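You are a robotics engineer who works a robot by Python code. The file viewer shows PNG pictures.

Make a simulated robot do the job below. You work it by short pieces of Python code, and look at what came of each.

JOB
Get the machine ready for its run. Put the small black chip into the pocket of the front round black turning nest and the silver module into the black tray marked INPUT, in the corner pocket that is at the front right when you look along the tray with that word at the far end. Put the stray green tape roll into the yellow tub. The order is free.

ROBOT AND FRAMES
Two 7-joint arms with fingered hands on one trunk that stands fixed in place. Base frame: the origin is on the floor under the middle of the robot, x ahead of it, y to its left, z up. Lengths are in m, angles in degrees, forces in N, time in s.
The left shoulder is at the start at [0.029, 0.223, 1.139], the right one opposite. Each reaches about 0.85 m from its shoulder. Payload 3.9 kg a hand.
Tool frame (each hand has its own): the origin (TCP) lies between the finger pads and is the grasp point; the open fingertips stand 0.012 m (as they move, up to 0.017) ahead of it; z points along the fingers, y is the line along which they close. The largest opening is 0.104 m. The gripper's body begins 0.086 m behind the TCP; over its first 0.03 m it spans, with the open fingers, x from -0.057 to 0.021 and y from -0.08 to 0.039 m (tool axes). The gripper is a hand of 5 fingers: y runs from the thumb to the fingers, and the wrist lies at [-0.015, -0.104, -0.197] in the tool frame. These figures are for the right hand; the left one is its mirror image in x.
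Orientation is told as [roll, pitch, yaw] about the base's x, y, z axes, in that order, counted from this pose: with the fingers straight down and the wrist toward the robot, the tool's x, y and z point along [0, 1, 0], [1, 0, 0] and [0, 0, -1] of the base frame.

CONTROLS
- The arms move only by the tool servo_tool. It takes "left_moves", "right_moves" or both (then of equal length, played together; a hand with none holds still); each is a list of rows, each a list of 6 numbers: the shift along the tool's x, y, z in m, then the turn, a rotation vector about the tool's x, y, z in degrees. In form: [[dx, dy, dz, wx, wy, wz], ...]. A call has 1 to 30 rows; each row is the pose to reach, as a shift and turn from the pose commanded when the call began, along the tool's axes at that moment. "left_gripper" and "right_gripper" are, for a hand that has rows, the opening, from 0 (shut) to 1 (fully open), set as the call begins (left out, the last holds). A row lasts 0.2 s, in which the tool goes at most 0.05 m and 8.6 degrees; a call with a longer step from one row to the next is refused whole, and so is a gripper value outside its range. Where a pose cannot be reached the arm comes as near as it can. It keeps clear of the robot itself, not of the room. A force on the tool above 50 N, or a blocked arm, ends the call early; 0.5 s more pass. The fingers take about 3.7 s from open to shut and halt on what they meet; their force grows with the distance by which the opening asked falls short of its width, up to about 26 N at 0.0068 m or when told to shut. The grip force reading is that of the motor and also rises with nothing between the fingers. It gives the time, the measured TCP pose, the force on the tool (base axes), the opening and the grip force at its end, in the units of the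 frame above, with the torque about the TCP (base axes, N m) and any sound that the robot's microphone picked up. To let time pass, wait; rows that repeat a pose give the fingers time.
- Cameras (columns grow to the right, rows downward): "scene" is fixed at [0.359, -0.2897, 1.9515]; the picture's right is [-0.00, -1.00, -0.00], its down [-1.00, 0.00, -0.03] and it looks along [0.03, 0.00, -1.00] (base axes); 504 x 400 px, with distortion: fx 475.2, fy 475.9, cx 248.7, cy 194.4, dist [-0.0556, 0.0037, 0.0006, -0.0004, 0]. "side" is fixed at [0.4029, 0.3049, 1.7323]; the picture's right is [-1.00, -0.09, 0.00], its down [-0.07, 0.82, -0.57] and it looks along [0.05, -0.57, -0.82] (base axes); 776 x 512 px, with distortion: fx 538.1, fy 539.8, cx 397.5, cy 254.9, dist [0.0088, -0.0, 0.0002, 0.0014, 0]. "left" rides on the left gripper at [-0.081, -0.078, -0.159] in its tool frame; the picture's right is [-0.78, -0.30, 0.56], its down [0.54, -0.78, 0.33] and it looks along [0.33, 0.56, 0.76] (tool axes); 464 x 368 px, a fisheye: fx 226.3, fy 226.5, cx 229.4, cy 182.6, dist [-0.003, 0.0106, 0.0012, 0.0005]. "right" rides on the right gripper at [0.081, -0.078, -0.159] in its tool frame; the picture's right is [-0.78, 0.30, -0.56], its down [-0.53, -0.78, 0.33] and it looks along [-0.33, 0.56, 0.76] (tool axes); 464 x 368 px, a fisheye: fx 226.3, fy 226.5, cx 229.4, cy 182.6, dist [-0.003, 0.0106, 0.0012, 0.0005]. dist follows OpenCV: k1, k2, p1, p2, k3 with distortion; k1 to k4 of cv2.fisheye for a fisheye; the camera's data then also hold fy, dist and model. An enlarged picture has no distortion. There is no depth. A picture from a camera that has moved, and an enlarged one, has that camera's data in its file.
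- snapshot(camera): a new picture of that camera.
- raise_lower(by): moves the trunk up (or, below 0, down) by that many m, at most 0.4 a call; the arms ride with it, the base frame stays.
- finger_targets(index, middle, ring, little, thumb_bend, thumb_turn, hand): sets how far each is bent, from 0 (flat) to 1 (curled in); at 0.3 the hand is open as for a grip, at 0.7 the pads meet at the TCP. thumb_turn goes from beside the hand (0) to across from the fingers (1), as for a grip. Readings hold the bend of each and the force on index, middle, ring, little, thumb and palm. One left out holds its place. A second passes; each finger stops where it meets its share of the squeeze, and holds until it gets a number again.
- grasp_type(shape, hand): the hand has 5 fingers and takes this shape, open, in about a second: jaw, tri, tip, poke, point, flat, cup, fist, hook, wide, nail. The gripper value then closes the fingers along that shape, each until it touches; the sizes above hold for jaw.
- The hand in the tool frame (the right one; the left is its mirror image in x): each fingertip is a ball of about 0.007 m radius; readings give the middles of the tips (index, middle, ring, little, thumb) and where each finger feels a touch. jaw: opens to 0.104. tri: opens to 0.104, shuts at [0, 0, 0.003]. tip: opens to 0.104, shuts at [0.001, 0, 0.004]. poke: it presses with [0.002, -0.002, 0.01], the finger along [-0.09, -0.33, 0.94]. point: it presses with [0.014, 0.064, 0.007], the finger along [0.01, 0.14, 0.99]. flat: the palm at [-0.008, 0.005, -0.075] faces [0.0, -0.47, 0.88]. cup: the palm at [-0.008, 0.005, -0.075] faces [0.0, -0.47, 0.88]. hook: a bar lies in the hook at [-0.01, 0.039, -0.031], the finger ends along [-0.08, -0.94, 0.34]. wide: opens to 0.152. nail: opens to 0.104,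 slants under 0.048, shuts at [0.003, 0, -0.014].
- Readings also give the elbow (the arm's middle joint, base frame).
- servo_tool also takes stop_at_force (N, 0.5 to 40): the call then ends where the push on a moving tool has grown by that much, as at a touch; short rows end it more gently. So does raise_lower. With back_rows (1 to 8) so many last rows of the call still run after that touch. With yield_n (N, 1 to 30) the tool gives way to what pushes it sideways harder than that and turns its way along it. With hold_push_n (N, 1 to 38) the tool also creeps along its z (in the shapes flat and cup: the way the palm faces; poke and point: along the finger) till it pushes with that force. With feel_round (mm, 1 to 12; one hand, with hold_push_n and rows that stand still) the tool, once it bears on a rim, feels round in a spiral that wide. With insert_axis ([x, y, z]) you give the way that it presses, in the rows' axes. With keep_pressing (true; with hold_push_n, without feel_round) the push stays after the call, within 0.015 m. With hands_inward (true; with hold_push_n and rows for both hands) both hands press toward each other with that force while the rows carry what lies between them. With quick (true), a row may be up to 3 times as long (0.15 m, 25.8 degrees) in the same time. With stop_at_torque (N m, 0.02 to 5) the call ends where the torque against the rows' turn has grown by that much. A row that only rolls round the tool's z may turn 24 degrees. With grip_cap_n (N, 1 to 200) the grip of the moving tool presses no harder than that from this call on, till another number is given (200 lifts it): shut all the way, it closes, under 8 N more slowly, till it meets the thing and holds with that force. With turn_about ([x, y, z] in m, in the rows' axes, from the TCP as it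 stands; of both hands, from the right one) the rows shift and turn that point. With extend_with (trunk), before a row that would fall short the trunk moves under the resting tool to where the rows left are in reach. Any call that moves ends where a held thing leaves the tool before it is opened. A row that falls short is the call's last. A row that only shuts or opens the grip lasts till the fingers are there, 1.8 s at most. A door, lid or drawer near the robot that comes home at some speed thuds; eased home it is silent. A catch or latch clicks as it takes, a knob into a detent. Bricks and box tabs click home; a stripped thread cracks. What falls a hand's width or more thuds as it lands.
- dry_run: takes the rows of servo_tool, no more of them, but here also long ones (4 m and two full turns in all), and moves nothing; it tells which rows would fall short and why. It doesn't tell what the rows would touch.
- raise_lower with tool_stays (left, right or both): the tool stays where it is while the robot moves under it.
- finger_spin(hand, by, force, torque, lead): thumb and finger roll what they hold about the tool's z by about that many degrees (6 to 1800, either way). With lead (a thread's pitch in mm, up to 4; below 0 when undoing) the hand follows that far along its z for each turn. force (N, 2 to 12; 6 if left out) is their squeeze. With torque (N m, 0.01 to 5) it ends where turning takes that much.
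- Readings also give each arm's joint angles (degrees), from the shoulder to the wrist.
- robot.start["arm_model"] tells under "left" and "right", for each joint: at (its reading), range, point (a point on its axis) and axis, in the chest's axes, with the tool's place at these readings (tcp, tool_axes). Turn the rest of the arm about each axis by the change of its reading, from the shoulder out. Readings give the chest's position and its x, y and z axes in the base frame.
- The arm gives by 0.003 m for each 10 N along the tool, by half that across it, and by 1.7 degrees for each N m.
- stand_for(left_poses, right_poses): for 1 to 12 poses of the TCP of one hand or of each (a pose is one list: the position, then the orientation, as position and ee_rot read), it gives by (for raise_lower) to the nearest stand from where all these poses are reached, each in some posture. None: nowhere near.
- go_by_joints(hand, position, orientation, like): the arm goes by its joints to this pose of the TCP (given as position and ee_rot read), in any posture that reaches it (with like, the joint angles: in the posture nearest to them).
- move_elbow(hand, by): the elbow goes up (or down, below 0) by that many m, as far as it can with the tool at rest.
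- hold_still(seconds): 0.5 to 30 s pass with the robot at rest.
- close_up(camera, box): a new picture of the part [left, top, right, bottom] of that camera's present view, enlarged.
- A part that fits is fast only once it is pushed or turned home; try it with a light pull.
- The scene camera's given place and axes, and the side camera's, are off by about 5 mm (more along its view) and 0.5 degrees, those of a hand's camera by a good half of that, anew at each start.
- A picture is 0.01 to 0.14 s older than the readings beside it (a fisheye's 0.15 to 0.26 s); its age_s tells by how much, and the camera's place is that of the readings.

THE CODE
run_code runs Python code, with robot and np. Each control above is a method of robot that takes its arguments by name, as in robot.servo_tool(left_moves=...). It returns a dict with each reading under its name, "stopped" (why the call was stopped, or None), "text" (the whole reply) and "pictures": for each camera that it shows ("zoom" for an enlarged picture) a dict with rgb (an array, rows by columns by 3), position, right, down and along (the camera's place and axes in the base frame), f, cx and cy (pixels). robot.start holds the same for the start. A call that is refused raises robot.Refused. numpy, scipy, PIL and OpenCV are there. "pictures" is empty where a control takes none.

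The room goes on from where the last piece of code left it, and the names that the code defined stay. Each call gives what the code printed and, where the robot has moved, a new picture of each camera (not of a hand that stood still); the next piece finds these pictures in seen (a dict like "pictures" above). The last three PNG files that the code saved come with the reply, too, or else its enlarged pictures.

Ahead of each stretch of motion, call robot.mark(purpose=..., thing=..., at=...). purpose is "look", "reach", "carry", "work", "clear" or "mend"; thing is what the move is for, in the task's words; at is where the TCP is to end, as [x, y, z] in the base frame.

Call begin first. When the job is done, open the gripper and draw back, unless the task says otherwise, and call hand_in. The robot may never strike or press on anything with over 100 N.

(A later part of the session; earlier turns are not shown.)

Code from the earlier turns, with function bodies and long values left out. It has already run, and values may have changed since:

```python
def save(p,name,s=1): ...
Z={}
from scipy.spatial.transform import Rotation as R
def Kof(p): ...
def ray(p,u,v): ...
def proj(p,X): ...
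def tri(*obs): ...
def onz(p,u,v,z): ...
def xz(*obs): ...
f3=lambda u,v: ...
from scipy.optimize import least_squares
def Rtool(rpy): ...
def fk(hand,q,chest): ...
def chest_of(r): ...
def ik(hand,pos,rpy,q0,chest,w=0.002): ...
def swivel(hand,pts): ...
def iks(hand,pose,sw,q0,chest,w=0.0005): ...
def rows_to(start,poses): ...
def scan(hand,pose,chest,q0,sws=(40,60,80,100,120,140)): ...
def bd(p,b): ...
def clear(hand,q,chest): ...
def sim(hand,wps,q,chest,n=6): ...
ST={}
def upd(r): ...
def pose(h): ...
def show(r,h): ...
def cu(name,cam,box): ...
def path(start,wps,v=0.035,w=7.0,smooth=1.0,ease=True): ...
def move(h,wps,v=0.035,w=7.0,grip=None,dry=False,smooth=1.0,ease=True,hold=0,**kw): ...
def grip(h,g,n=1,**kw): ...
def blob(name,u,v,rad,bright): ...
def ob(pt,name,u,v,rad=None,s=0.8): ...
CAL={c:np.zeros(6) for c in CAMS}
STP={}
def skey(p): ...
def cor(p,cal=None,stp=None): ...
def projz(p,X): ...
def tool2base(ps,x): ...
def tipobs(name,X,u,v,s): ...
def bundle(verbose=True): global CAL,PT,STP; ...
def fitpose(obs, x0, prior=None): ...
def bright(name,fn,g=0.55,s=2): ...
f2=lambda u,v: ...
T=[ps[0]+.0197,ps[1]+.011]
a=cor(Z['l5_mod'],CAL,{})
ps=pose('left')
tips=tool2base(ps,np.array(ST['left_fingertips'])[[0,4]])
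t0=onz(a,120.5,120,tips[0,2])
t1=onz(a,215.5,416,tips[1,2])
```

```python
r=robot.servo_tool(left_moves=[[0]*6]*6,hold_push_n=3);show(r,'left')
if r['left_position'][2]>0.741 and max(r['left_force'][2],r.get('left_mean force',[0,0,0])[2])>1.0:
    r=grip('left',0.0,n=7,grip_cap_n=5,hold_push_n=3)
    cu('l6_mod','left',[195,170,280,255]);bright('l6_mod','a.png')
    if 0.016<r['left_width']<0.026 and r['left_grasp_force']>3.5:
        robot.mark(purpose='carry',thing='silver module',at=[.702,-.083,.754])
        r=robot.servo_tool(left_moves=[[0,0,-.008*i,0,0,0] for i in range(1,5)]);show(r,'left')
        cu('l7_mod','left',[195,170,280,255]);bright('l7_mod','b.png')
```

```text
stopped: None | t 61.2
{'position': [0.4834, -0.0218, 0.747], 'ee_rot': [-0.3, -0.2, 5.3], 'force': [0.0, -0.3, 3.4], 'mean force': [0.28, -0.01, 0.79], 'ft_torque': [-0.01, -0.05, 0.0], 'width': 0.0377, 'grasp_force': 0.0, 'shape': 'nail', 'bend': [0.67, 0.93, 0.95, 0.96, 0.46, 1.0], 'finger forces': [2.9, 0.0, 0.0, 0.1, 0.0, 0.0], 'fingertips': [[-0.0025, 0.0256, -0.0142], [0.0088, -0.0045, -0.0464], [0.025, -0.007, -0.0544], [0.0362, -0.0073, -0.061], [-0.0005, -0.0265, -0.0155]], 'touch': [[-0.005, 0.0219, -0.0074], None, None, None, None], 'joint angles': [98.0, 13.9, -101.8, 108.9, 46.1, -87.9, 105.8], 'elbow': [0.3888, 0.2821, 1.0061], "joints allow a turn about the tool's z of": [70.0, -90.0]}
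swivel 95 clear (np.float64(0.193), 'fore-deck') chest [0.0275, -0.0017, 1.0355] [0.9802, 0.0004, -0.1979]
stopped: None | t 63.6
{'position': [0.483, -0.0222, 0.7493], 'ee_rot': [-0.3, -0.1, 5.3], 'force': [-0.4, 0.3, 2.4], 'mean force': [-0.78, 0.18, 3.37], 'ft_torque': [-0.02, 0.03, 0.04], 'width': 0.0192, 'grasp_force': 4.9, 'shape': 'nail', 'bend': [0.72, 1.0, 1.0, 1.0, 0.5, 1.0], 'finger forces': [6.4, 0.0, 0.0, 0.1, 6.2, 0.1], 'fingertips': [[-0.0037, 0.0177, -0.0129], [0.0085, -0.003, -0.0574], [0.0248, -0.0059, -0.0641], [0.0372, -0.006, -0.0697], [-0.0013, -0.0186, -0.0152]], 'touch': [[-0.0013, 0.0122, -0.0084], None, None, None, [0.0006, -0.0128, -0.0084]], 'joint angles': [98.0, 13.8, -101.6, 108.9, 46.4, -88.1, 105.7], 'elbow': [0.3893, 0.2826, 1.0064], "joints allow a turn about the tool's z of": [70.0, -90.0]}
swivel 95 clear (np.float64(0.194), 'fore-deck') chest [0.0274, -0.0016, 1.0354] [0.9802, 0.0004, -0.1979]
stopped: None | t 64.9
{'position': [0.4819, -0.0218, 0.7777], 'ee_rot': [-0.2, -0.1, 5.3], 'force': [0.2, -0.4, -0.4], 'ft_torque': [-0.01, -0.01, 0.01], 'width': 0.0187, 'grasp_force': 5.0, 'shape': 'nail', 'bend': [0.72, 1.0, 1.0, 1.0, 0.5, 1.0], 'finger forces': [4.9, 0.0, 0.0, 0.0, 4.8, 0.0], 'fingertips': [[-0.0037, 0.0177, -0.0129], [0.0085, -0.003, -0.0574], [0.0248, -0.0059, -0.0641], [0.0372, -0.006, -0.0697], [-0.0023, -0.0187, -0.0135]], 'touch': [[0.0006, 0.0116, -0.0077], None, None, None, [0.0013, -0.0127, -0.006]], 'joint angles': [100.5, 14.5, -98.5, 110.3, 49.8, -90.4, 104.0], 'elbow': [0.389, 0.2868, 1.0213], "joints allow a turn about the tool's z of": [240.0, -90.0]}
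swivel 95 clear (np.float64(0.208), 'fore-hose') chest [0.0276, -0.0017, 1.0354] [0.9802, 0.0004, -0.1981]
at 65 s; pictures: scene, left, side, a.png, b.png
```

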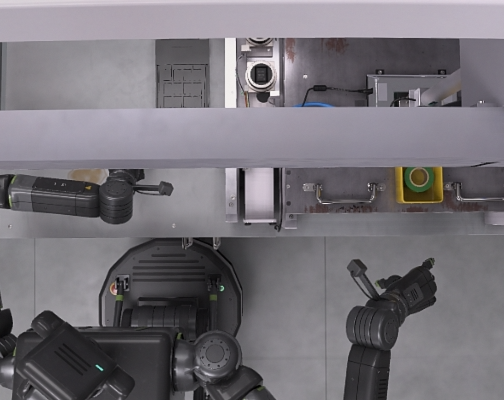

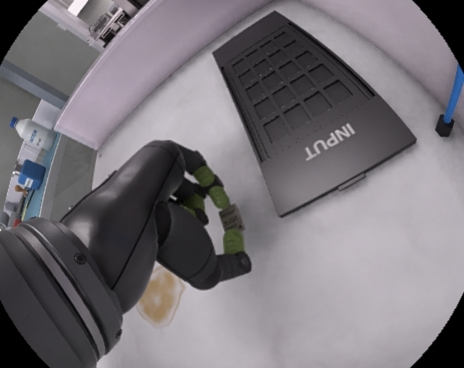

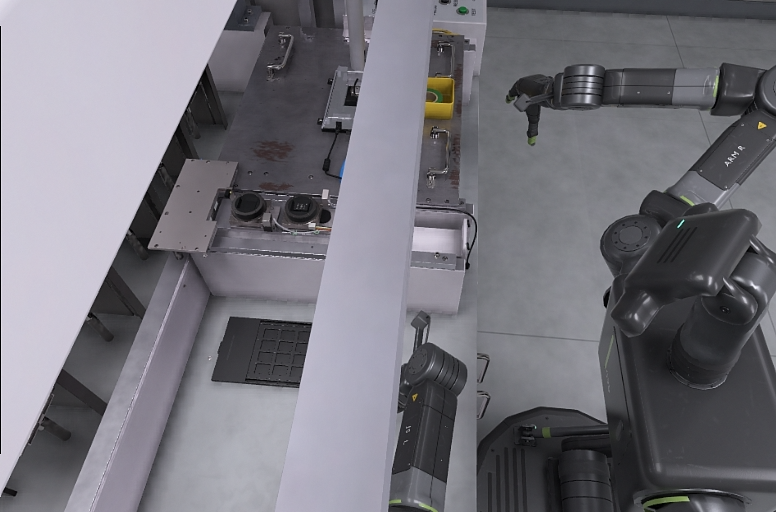

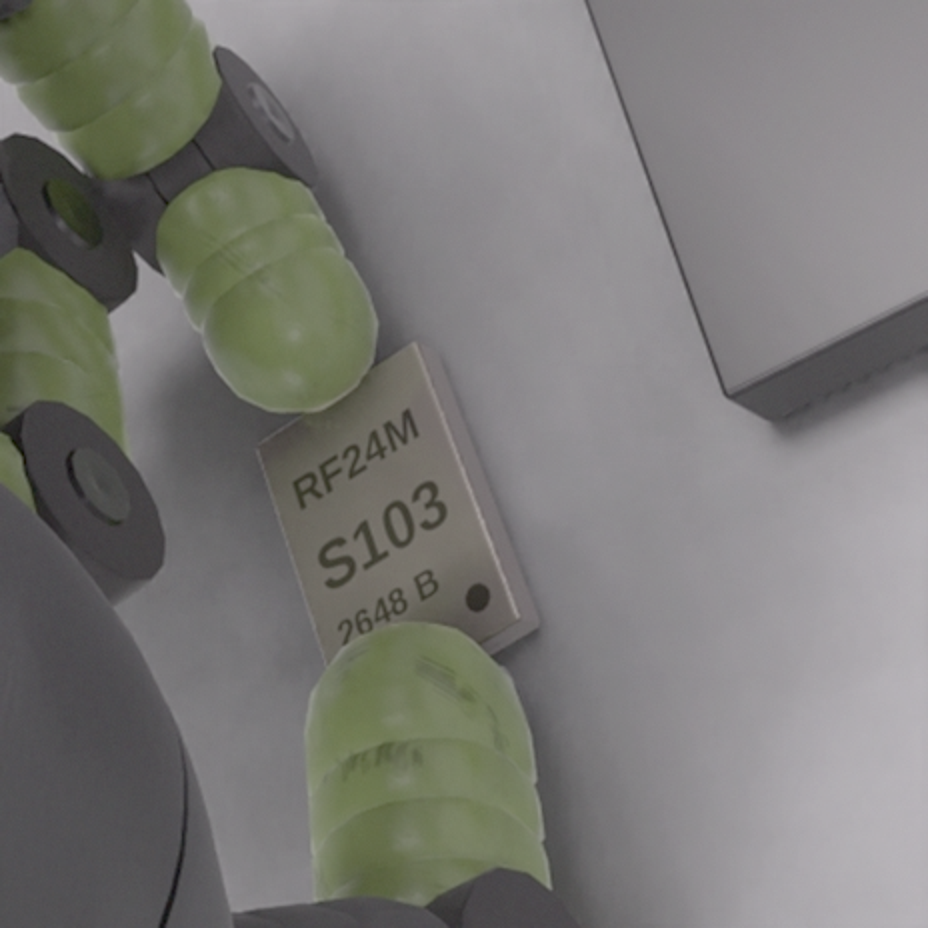

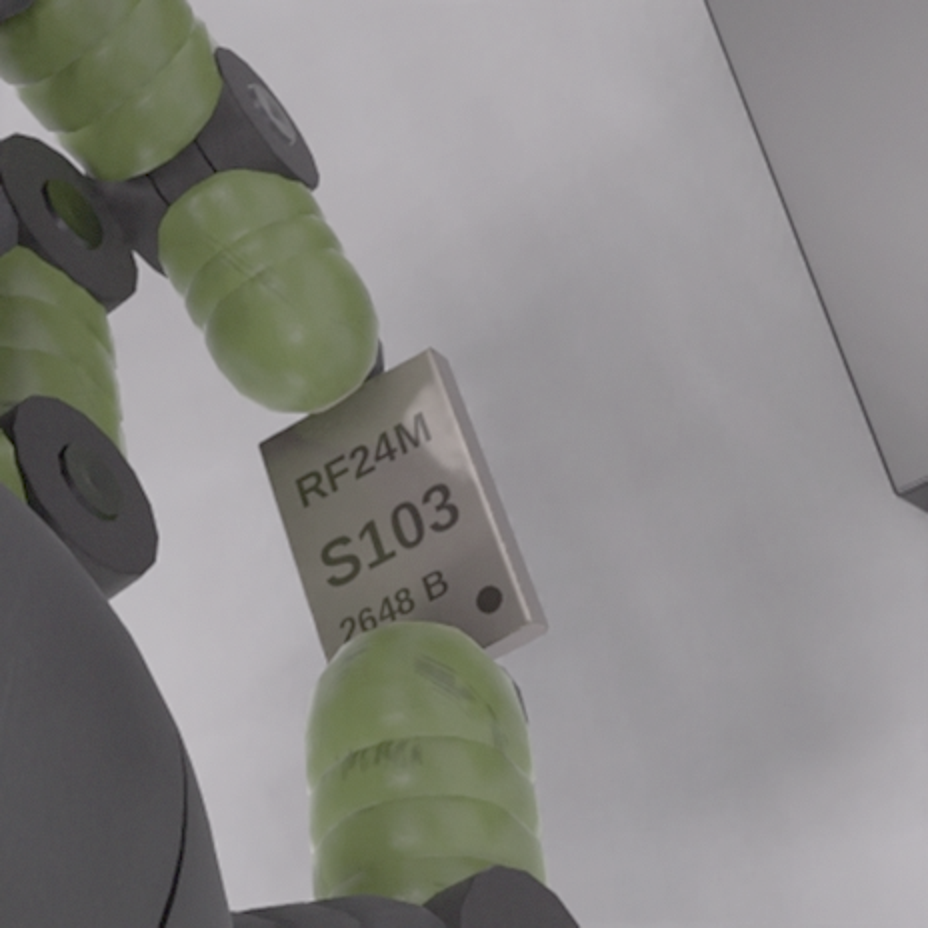

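```python
for k,p,q,s_ in zip(('pFL','pFR','pNR','pNL'),[(147.5,146.5),(246.5,145.5),(247.5,277),(149,278)],[(448,456),(493,383),(570,396),(527,465)],[(327,389),(339.5,334),(420,339),(410,395)]):
    ob(k,'sc_pock',*p,s=1.2);ob(k,'r11_tray',*f2(*q),s=1);ob(k,'sd_tray',*s_,s=1.5)
bundle(False)
PC=np.mean([PT[k] for k in('pFL','pFR','pNR','pNL')],0);print({k:PT[k].round(4) for k in('pFL','pFR','pNR','pNL','tFL','tFR','tNL')},PC)
d=PT['tFL']-PT['tNL'];ta=np.degrees(np.arctan2(d[1],d[0]));print('tray angle',ta)
MM={'FL':(.0125,.0085,0),'FR':(.0125,-.0085,0),'NR':(-.0125,-.0085,0),'NL':(-.0125,.0085,0),'dot':(-.0093,-.0057,0)}
a=cor(Z['l7_mod'],CAL,{})
x,e=fitpose([(a,MM['FL'],*f2(259,445),1),(a,MM['FR'],*f2(431,348),1),(a,MM['NR'],*f2(533,623),1.5),(a,MM['dot'],*f2(489,599.5),.7)],np.array([.483,-.024,.788,0,0,5]),prior=np.array([.01,.01,.001,20,3,10]))
ps=pose('left');mt=Rtool(ps[3:]).T@(x[:3]-ps[:3]);print(x.round(4),e.round(1),'in tool',mt.round(4))
yaw=ta-(x[5]-ps[5]);T=PC-Rtool([0,0,yaw])@mt;print(T,yaw)
r=move('left',[[.6,-.056,.778,0,0,2.5],[T[0]-.012,T[1]+.003,.77,0,0,yaw],[T[0],T[1],.761,0,0,yaw]],v=.03,smooth=.4)
cu('l8_mod','left',[195,170,290,265]);bright('l8_mod','a.png');cu('sd_l8','side',[245,340,305,385]);bright('sd_l8','b.png',s=1);cu('sc_l8','scene',[145,50,205,100]);bright('sc_l8','c.png',s=1)
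```

```text
{'pFL': array([ 0.7146, -0.0752,  0.7602]), 'pFR': array([ 0.7154, -0.0954,  0.7585]), 'pNR': array([ 0.6875, -0.0958,  0.7597]), 'pNL': array([ 0.687 , -0.0755,  0.7605]), 'tFL': array([ 0.7922, -0.0547,  0.7615]), 'tFR': array([ 0.7932, -0.19  ,  0.7614]), 'tNL': array([ 0.4785, -0.0575,  0.7594])} [ 0.70113606 -0.08548041  0.75972307]
tray angle 0.5165732546955647
[ 0.4844 -0.024   0.7875  6.3068  1.4352  5.7019] [-0.2  0.3  0.3 -0.6  0.4 -0.7 -0.3  0.5  0.1  0.  -0.5  0.3  0.5  0.1] in tool [-0.0024  0.0023 -0.0098]
[ 0.69878223 -0.08305654  0.7499037 ] 0.1146309871858765
stopped: None | t 68.2
{'position': [0.7008, -0.0843, 0.7616], 'ee_rot': [0.1, 0.0, -0.1], 'force': [-0.2, -0.4, -0.6], 'ft_torque': [0.02, 0.01, 0.04], 'width': 0.0187, 'grasp_force': 5.2, 'shape': 'nail', 'bend': [0.72, 1.0, 1.0, 1.0, 0.5, 1.0], 'finger forces': [4.9, 0.1, 0.0, 0.0, 4.6, 0.0], 'fingertips': [[-0.0037, 0.0177, -0.0129], [0.0085, -0.003, -0.0574], [0.0248, -0.0059, -0.0641], [0.0372, -0.006, -0.0697], [-0.0023, -0.0187, -0.0135]], 'touch': [[0.0014, 0.0118, -0.0075], None, None, None, [0.0012, -0.0138, -0.007]], 'joint angles': [95.0, -9.7, -91.9, 39.3, 55.7, -62.3, 58.5], 'elbow': [0.3847, 0.1496, 0.989], "joints allow a turn about the tool's z of": [50.0, -20.0]}
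swivel 89 clear (np.float64(0.138), 'fore-hose') chest [0.0282, -0.0023, 1.0355] [0.9801, 0.0005, -0.1985]
at 68 s; pictures: scene, left, side, a.png, b.png, c.png
```

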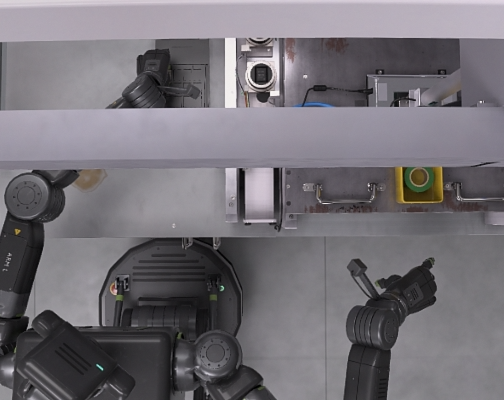

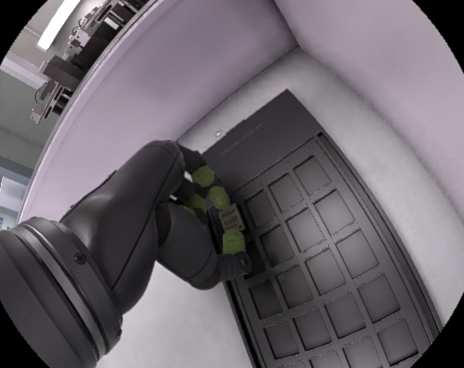

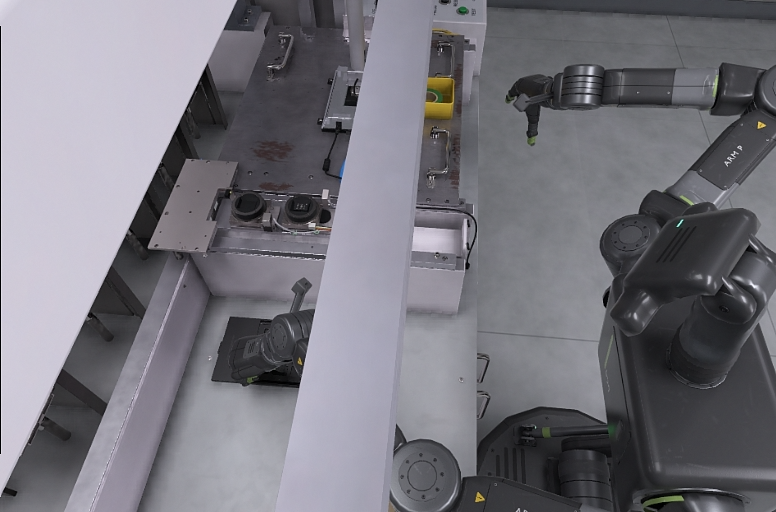

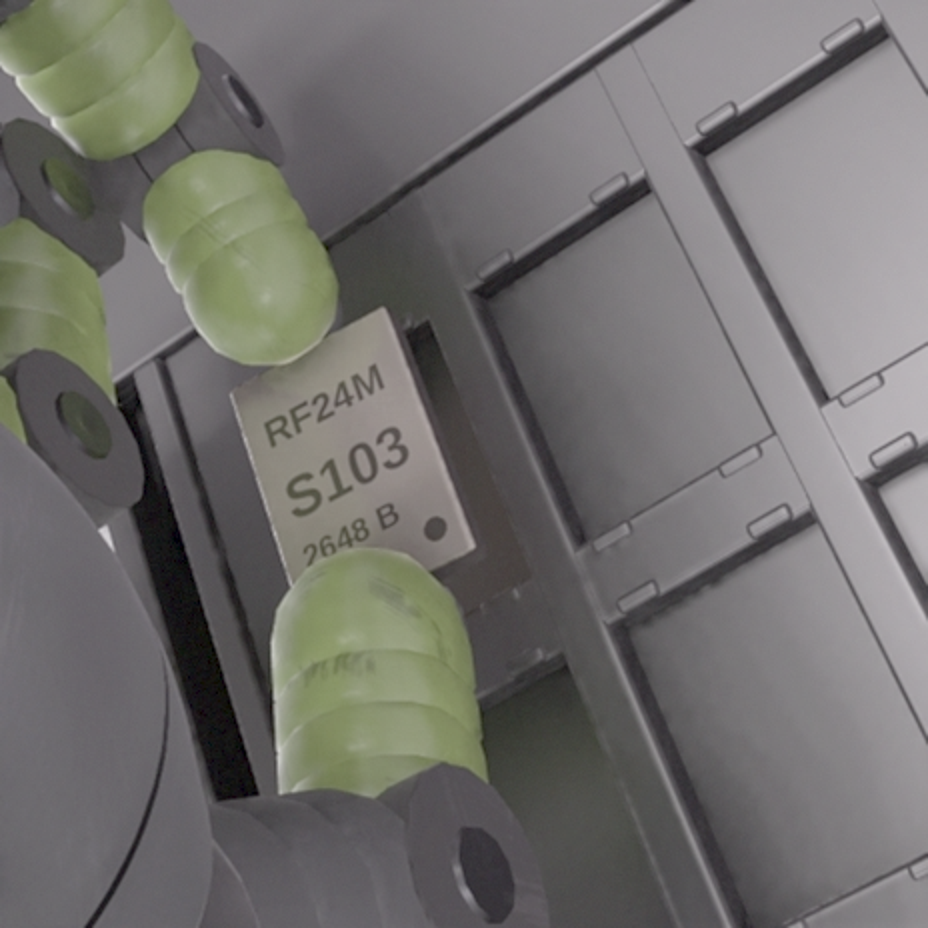

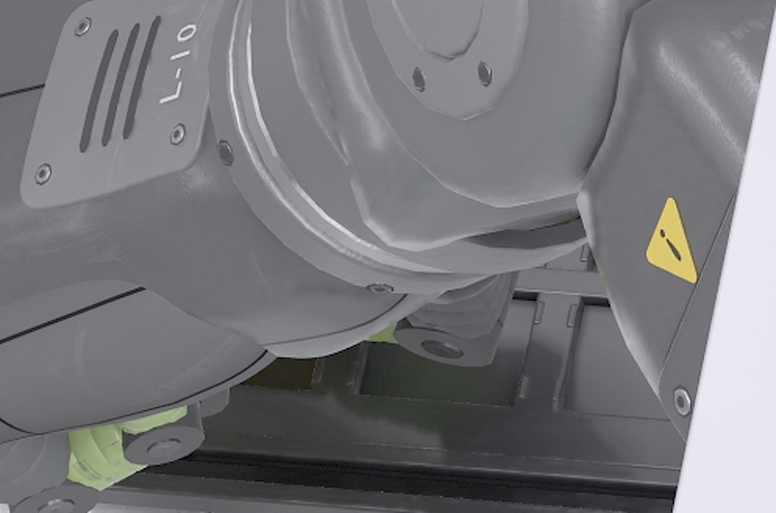

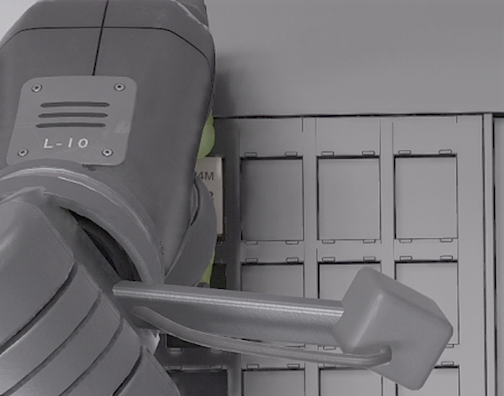

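```python
cu('sc_l8b','scene',[152,58,192,90]);bright('sc_l8b','a.png');cu('l8_w','left',[235,130,385,310]);bright('l8_w','b.png',g=.8);bright('sc_pock','c.png',g=.8)
```

```text
at 68 s; pictures: a.png, b.png, c.png
```

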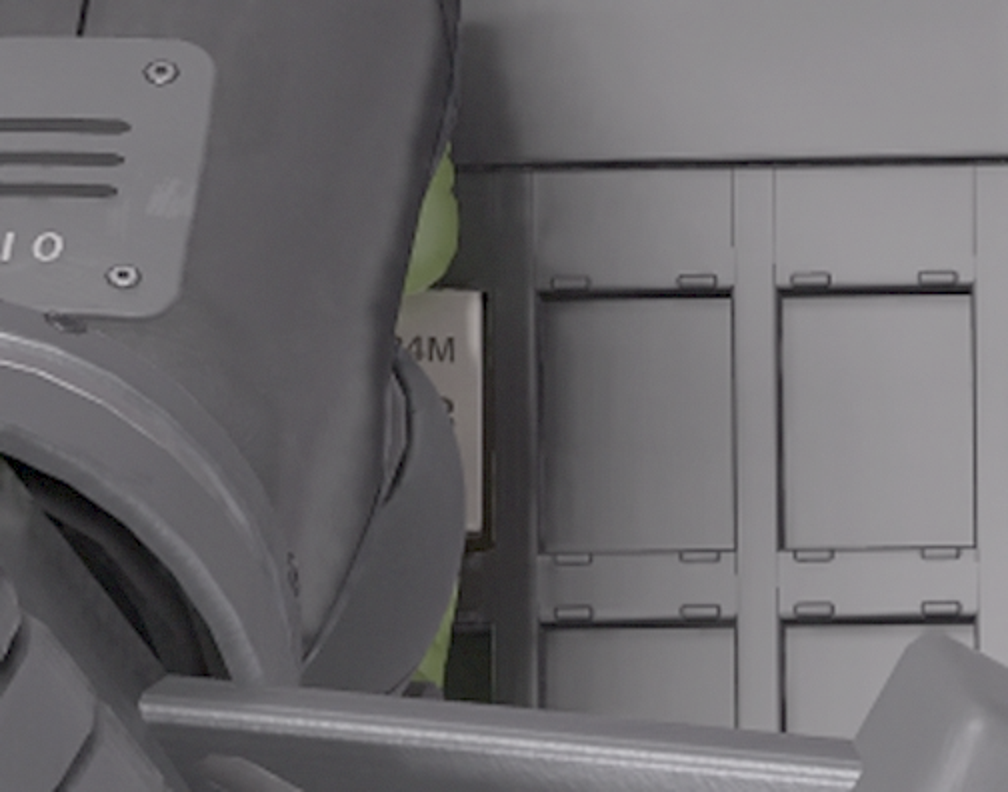

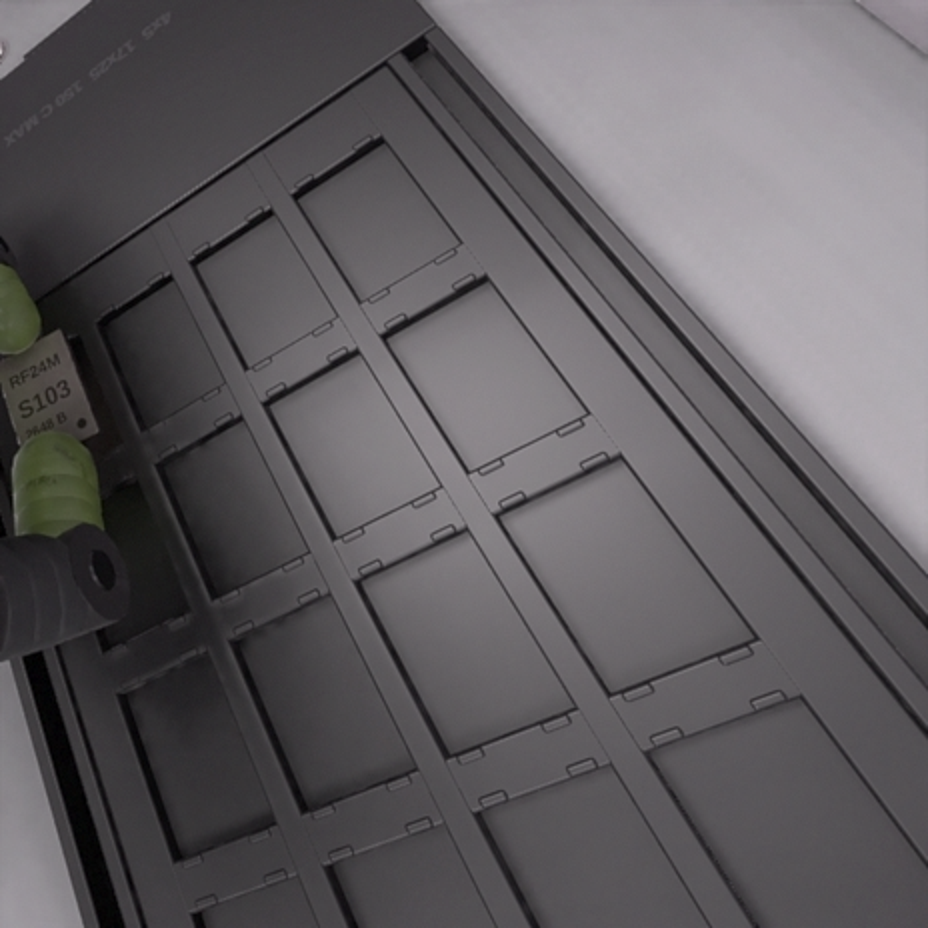

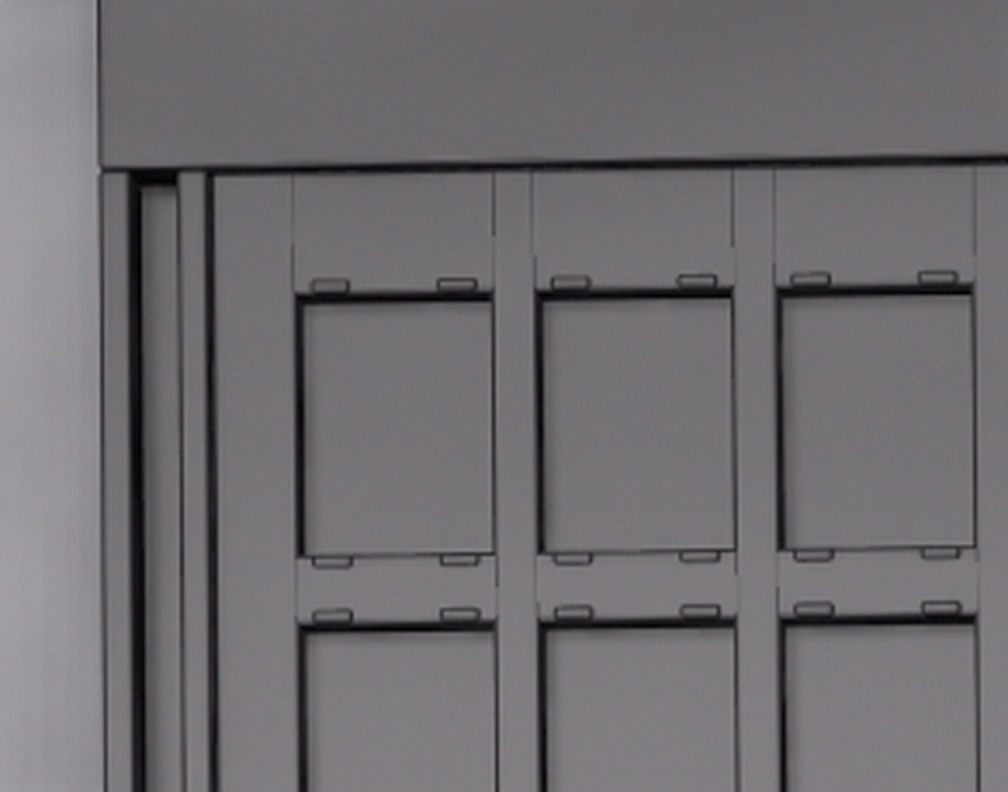

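```python
ZP=.7615
sc=cor(Z['sc_pock'])
# (row,col,far=+1/near=-1,left=+1/right=-1)
SP={(0,0,1,1):(330,285),(0,0,1,-1):(457,284),(0,0,-1,1):(333,561),(0,0,-1,-1):(460,560),(0,1,1,1):(571,282),(0,1,1,-1):(697.5,281),(0,1,-1,1):(573.5,557.5),(0,1,-1,-1):(700,556),
(0,2,1,1):(811,279),(0,2,1,-1):(938,277),(0,2,-1,1):(813.5,554.5),(0,2,-1,-1):(940.5,553),(1,0,1,1):(333,615.5),(1,0,1,-1):(460,614),(1,1,1,1):(574,612),(1,1,1,-1):(700.5,611),(1,2,1,1):(814,609.5),(1,2,1,-1):(941,608)}
def pip(g,k): return np.array([g[0],g[1],ZP])+R.from_euler('z',g[2],degrees=True).apply([-k[0]*g[3]+k[2]*g[5],-k[1]*g[4]+k[3]*g[6],0])
s=least_squares(lambda g:np.concatenate([projz(sc,pip(g,k))-f2(*p) for k,p in SP.items()]),[.701,-.085,.5,.034,.025,.014,.0065],x_scale='jac');G=s.x;print(G.round(5),np.abs(s.fun).max())
def fitcam(obs):
    def f(x):
        return np.concatenate([(projz(cor(Z[n],CAL,{skey(Z[n]):x}),pip(G,k))-f2(*p))/.6 for n,d in obs.items() for k,p in d.items()]+[x/np.array([3,3,3,.4,.4,.4])])
    s=least_squares(f,np.zeros(6));print('cam',s.x.round(2),'max res',np.abs(s.fun).max().round(1));STP[skey(Z[list(obs)[0]])]=s.x
fitcam({'l8_mod':{(0,1,1,1):(494,265),(0,1,1,-1):(609,189),(0,1,-1,1):(613,535),(0,1,-1,-1):(740,462),(0,2,1,1):(716,118),(0,2,1,-1):(842,36),(0,2,-1,1):(861,390),(1,1,1,1):(638,597),(1,1,1,-1):(769,521),(1,2,1,1):(893,451)},
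'l8_w':{(0,3,1,-1):(363,143),(0,3,-1,-1):(444,257),(1,3,-1,1):(490,467),(1,3,-1,-1):(570,427),(2,3,1,1):(512,500),(2,3,1,-1):(594,460),(2,3,-1,1):(638,693),(2,3,-1,-1):(736,655),(2,2,1,1):(370,568),(2,1,1,1):(242,629),(3,0,1,1):(205,901),(3,0,1,-1):(275,877),(3,1,1,-1):(419,826),(3,2,1,-1):(581,767)}})
a=cor(Z['l8_mod']);b=cor(Z['sc_l8b'])
x,e=fitpose([(a,MM['FL'],*f2(230,394),1),(a,MM['FR'],*f2(385,307),1),(a,MM['NR'],*f2(476,549),1),(a,MM['dot'],*f2(435.5,528.5),.7),(b,MM['FR'],*f2(480,291),1),(b,MM['NR'],*f2(481.5,531),1)],np.array([.702,-.085,.771,5,0,0]),prior=np.array([.01,.01,.003,20,4,10]))
ps=pose('left');print(x.round(4),e.round(1),'offset',(x[:2]-G[:2]).round(4),x[5]-G[2])
print(tri((a,*f2(385,307)),(b,*f2(480,291))),tri((a,*f2(476,549)),(b,*f2(481.5,531))))
print('pocket col1 rim',[onz(a,*f2(*p),ZP-.0006) for p in [(468,290),(645,176),(777,435),(578,553)]])
print('floor',tri((a,*f2(487,298)),(sc,*f2(544,298))))
```

```text
[ 0.70081 -0.0857   0.42908  0.03456  0.02493  0.01442  0.00658] 0.3275568884571385
cam [ 1.06  1.73 -0.8   0.37 -0.19 -0.12] max res 1.5
[ 0.6994 -0.0881  0.7732  8.7082  2.7524  0.8524] [-0.5  0.4  0.6  0.5  0.1  0.5 -0.2  2.2  1.2 -1.7  1.4 -3.  -0.3 -0.3  0.7  0.2  0.7  0.1] offset [-0.0014 -0.0025] 0.42332423932964247
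(array([ 0.7116, -0.0964,  0.7719]), [0.0003, 0.0003]) (array([ 0.6867, -0.0966,  0.7726]), [0.0004, 0.0004])
pocket col1 rim [array([ 0.715 , -0.1002,  0.7609]), array([ 0.7149, -0.1205,  0.7609]), array([ 0.6872, -0.1209,  0.7609]), array([ 0.687 , -0.1004,  0.7609])]
floor (array([ 0.7147, -0.1006,  0.7581]), [0.0, 0.0])
at 68 s; pictures: none, as the robot has not moved
```

```python
ps=pose('left')
r=move('left',[[ps[0]+.0011,ps[1]+.002,.756,ps[3],ps[4],ps[5]]],v=.004,ease=False,hold=1,stop_at_force=2)
cu('l9_mod','left',[195,170,290,265]);bright('l9_mod','a.png');cu('sc_l9b','scene',[152,58,192,90]);bright('sc_l9b','b.png')
```

```text
stopped: None | t 69.0
{'position': [0.7008, -0.0808, 0.7589], 'ee_rot': [0.2, 0.0, 0.0], 'force': [0.3, -0.1, 0.7], 'ft_torque': [0.0, 0.02, 0.01], 'width': 0.0187, 'grasp_force': 4.6, 'shape': 'nail', 'bend': [0.72, 1.0, 1.0, 1.0, 0.5, 1.0], 'finger forces': [6.0, 0.1, 0.1, 0.0, 6.0, 0.0], 'fingertips': [[-0.0029, 0.0164, -0.0133], [0.0085, -0.003, -0.0574], [0.0251, -0.0055, -0.0639], [0.0373, -0.0064, -0.0705], [-0.0023, -0.0187, -0.0135]], 'touch': [[0.0005, 0.0118, -0.0077], None, None, None, [0.0015, -0.0127, -0.0065]], 'joint angles': [94.5, -9.5, -92.0, 39.2, 55.4, -61.8, 58.4], 'elbow': [0.3873, 0.1513, 0.991], "joints allow a turn about the tool's z of": [50.0, -20.0]}
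swivel 89 clear (np.float64(0.14), 'fore-hose') chest [0.0282, -0.0022, 1.0355] [0.9801, 0.0005, -0.1986]
at 69 s; pictures: scene, left, side, a.png, b.png
```

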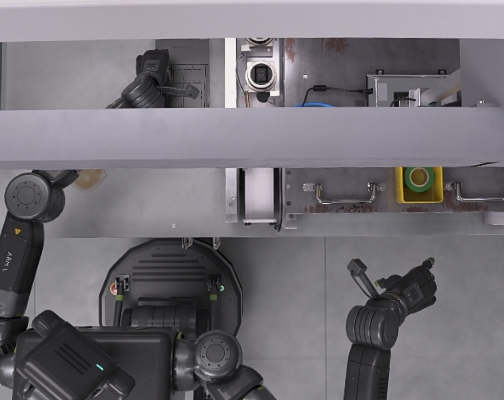

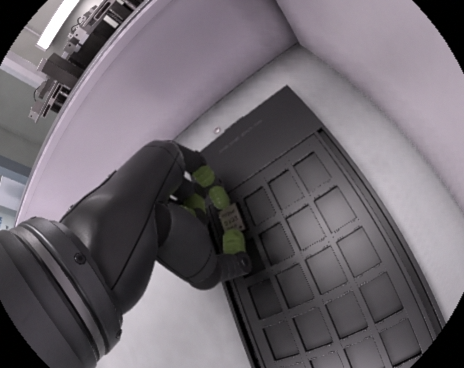

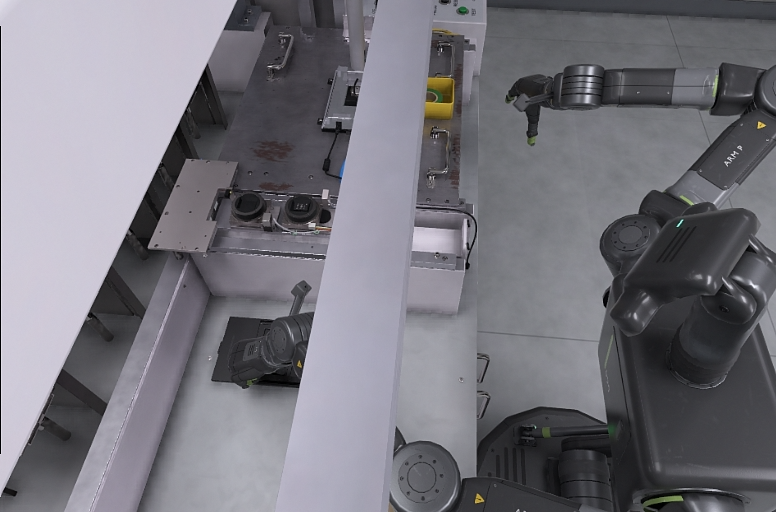

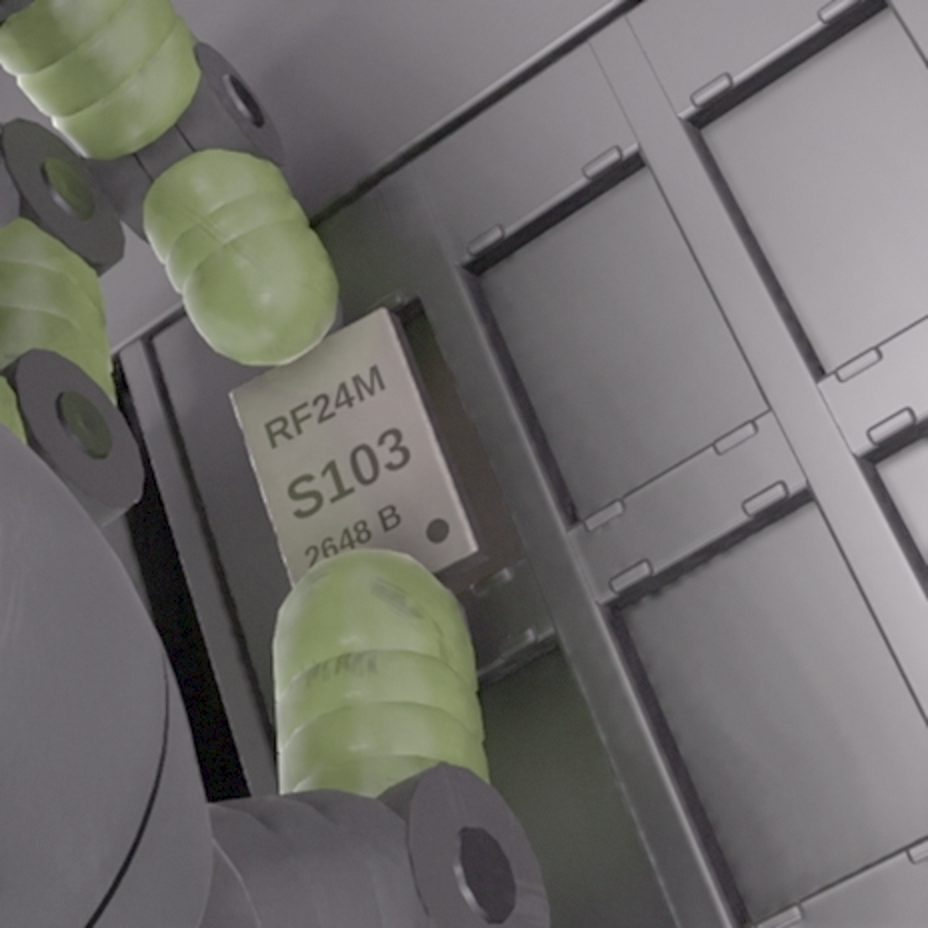

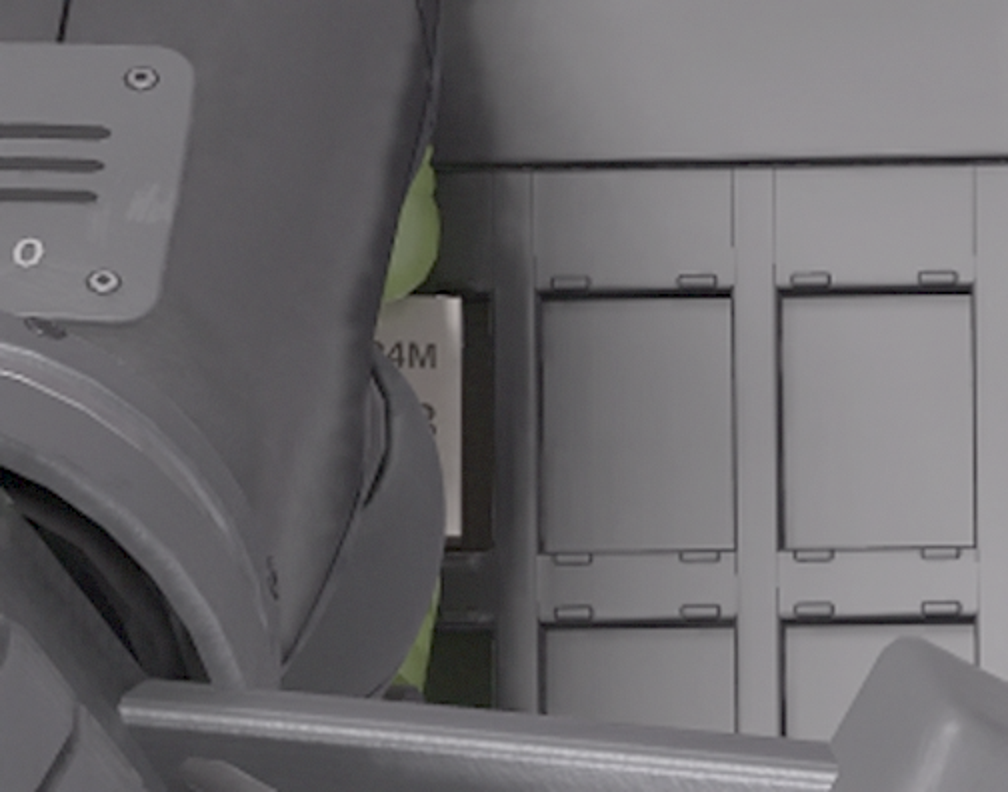

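```python
fitcam({'l9_mod':{(0,1,1,1):(486,240),(0,1,1,-1):(602,161),(0,1,-1,1):(604,515),(0,1,-1,-1):(735,438),(0,2,1,1):(712,90),(0,2,-1,1):(858,365),(1,1,1,1):(631,576),(1,1,1,-1):(765,498),(1,2,1,1):(892,426),(0,0,-1,-1):(493,581)}})
a=cor(Z['l9_mod']);b=cor(Z['sc_l9b'])
x,e=fitpose([(a,MM['FL'],*f2(230,394),1),(a,MM['FR'],*f2(385,308),1),(a,MM['NR'],*f2(478,551),1),(a,MM['dot'],*f2(437.5,530.5),.7),(b,MM['FR'],*f2(460,296),1),(b,MM['NR'],*f2(461,536),1)],np.array([.702,-.085,.769,5,0,0]),prior=np.array([.01,.01,.003,20,4,10]))
print(x.round(4),e.round(1),'offset',(x[:2]-G[:2]).round(4),x[5]-G[2])
print(tri((a,*f2(385,308)),(b,*f2(460,296))),tri((a,*f2(478,551)),(b,*f2(461,536))))
```

```text
cam [ 1.39  1.41 -0.99  0.27 -0.01 -0.05] max res 1.0
[ 0.7009 -0.0847  0.7652  9.1878  0.0498  0.2978] [-0.1 -0.1 -0.1  0.8 -0.  -0.1 -0.2  1.2  0.8 -1.   1.  -1.3 -0.1  0.  -1.3  0.2  0.   0. ] offset [0.0001 0.001 ] -0.13122920369091484
(array([ 0.7134, -0.093 ,  0.7639]), [0.0002, 0.0002]) (array([ 0.6885, -0.0929,  0.7635]), [0.0002, 0.0002])
at 69 s; pictures: none, as the robot has not moved
```

```python
ps=pose('left')
r=move('left',[ps+[0,-.0011,.001,0,0,0]],v=.004,ease=False,hold=2)
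cu('l10_mod','left',[195,170,290,265]);bright('l10_mod','a.png');cu('sc_l10b','scene',[152,58,192,90]);bright('sc_l10b','b.png')
```

```text
stopped: None | t 69.7
{'position': [0.7015, -0.083, 0.7585], 'ee_rot': [0.2, 0.1, 0.0], 'force': [1.0, -0.1, -0.7], 'mean force': [0.07, 0.26, -0.07], 'ft_torque': [0.02, -0.01, 0.03], 'width': 0.0187, 'grasp_force': 5.2, 'shape': 'nail', 'bend': [0.72, 1.0, 1.0, 1.0, 0.5, 1.0], 'finger forces': [5.9, 0.0, 0.1, 0.0, 6.0, 0.1], 'fingertips': [[-0.0029, 0.0164, -0.0133], [0.0085, -0.003, -0.0574], [0.0251, -0.0055, -0.0639], [0.0373, -0.0064, -0.0705], [-0.0023, -0.0187, -0.0135]], 'touch': [[0.0015, 0.0122, -0.008], None, None, None, [0.0012, -0.0129, -0.0069]], 'joint angles': [94.5, -9.9, -91.9, 38.7, 55.4, -61.8, 58.3], 'elbow': [0.3833, 0.1487, 0.9899], "joints allow a turn about the tool's z of": [50.0, -20.0]}
swivel 89 clear (np.float64(0.138), 'fore-hose') chest [0.0282, -0.0023, 1.0355] [0.9801, 0.0005, -0.1985]
at 70 s; pictures: scene, side, a.png, b.png
```

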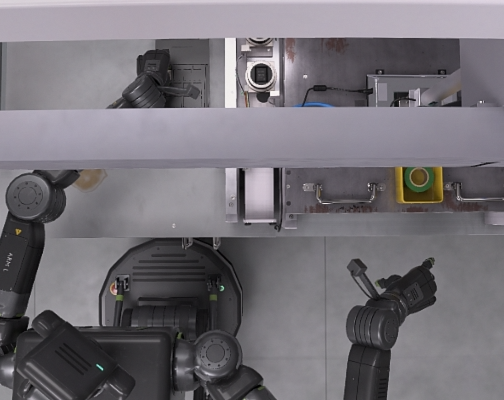

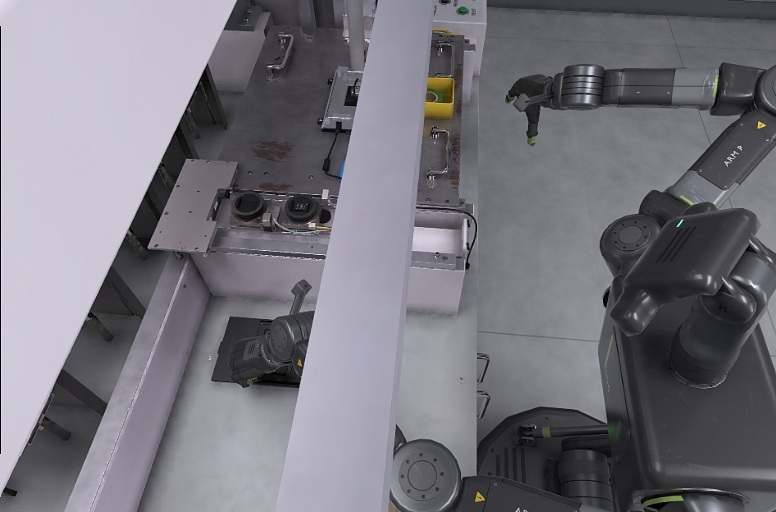

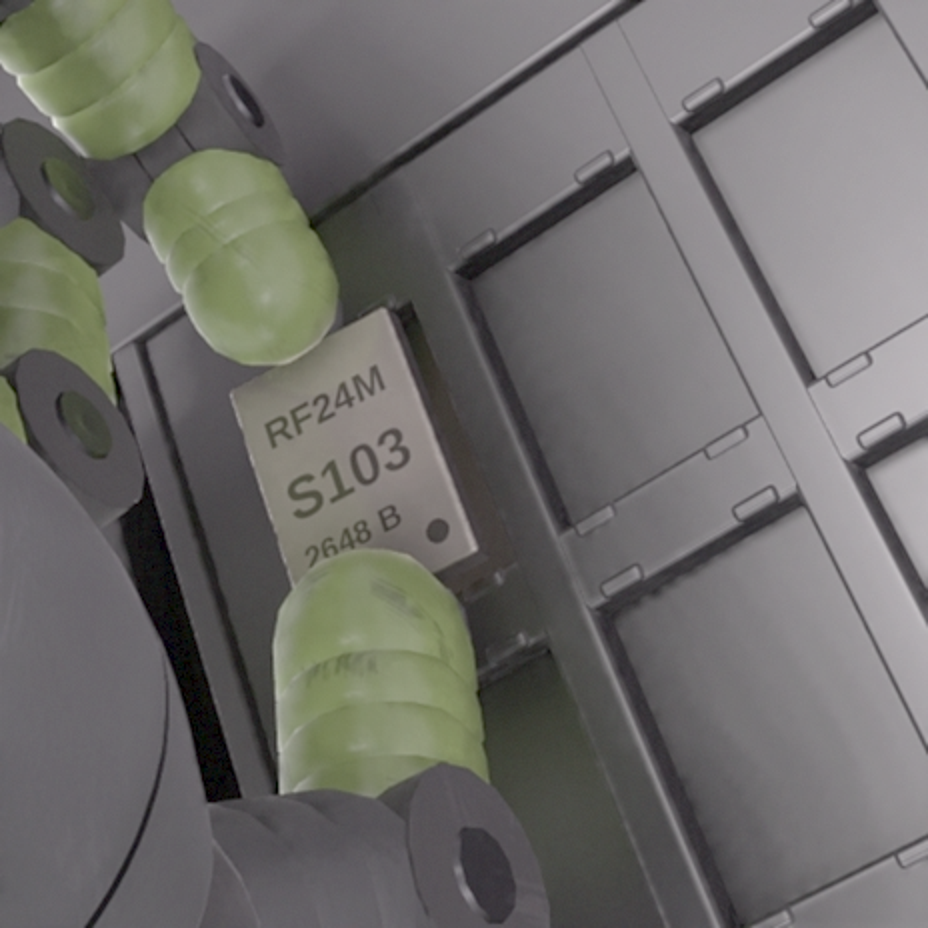

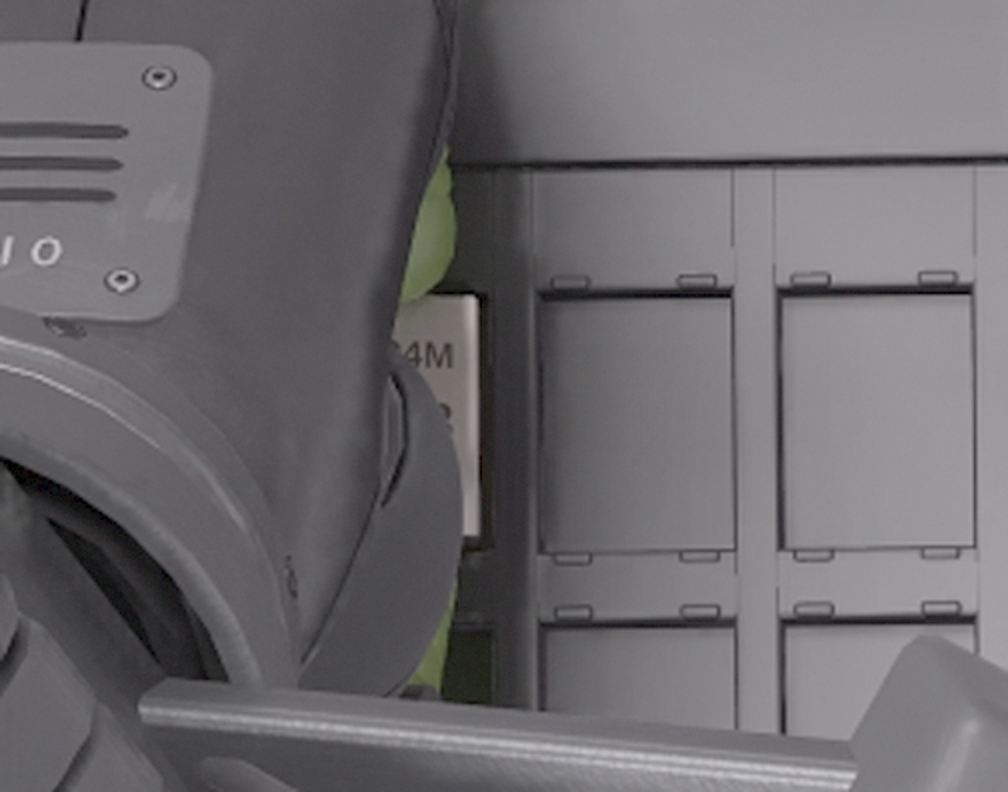

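```python
fitcam({'l10_mod':{(0,1,1,1):(477.5,243.5),(0,1,1,-1):(594,166),(0,1,-1,1):(595,520),(0,1,-1,-1):(726,443),(0,2,1,1):(703,95),(0,2,-1,1):(848.5,370),(1,1,1,1):(621.5,581),(1,1,1,-1):(755,503),(1,2,1,1):(881.5,430),(0,0,-1,-1):(484,585)}})
a=cor(Z['l10_mod']);b=cor(Z['sc_l10b'])
x,e=fitpose([(a,MM['FL'],*f2(230,394),1),(a,MM['FR'],*f2(385,308),1),(a,MM['NR'],*f2(478,551),1),(a,MM['dot'],*f2(437.5,530.5),.7),(b,MM['FR'],*f2(476.5,295),1),(b,MM['NR'],*f2(478.5,535),1)],np.array([.702,-.085,.767,5,0,0]),prior=np.array([.01,.01,.003,20,4,10]))
print(x.round(4),e.round(1),'offset',(x[:2]-G[:2]).round(4),x[5]-G[2],Z['l10_mod']['age_s'],Z['l9_mod']['age_s'])
print(tri((a,*f2(385,308)),(b,*f2(476.5,295))),tri((a,*f2(478,551)),(b,*f2(478.5,535))))
```

```text
cam [ 0.15  1.55 -1.09  0.29 -0.03 -0.04] max res 0.9
[ 0.7002 -0.0864  0.7667  7.9336  0.6529  0.5829] [ 0.1 -0.2 -0.1 -0.6  0.1 -0.8  0.   0.3 -0.5  0.8 -0.3  0.3 -0.2 -0.1 -0.1  0.1  0.2  0.1] offset [-0.0006 -0.0007] 0.1538590419779513 0.187 0.186
(array([ 0.7129, -0.0946,  0.7651]), [0.0001, 0.0001]) (array([ 0.6877, -0.095 ,  0.7658]), [0.0001, 0.0001])
at 70 s; pictures: none, as the robot has not moved
```

```python
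ps=pose('left')
r=move('left',[ps+[.0005,0,-.004,0,0,0]],v=.0015,ease=False,hold=3,stop_at_force=1.5)
cu('l11_mod','left',[195,170,290,265]);bright('l11_mod','a.png');cu('sc_l11b','scene',[152,58,192,90]);bright('sc_l11b','b.png')
```

```text
stopped: None | t 71.1
{'position': [0.7022, -0.0828, 0.7544], 'ee_rot': [0.1, 0.0, 0.0], 'force': [0.7, -0.7, 0.4], 'mean force': [-0.23, 0.17, 0.01], 'ft_torque': [0.02, 0.03, 0.0], 'width': 0.0187, 'grasp_force': 4.9, 'shape': 'nail', 'bend': [0.72, 1.0, 1.0, 1.0, 0.5, 1.0], 'finger forces': [6.7, 0.0, 0.1, 0.0, 6.2, 0.0], 'fingertips': [[-0.0029, 0.0164, -0.0133], [0.0085, -0.003, -0.0574], [0.0251, -0.0055, -0.0639], [0.0373, -0.0064, -0.0705], [-0.0023, -0.0187, -0.0135]], 'touch': [[0.0014, 0.0124, -0.0086], None, None, None, [0.0017, -0.0143, -0.0074]], 'joint angles': [94.1, -10.0, -91.9, 38.3, 55.2, -61.4, 58.2], 'elbow': [0.386, 0.1455, 0.9883], "joints allow a turn about the tool's z of": [50.0, -20.0]}
swivel 88 clear (np.float64(0.139), 'fore-hose') chest [0.0282, -0.0023, 1.0355] [0.9801, 0.0005, -0.1985]
at 71 s; pictures: scene, left, side, a.png, b.png
```

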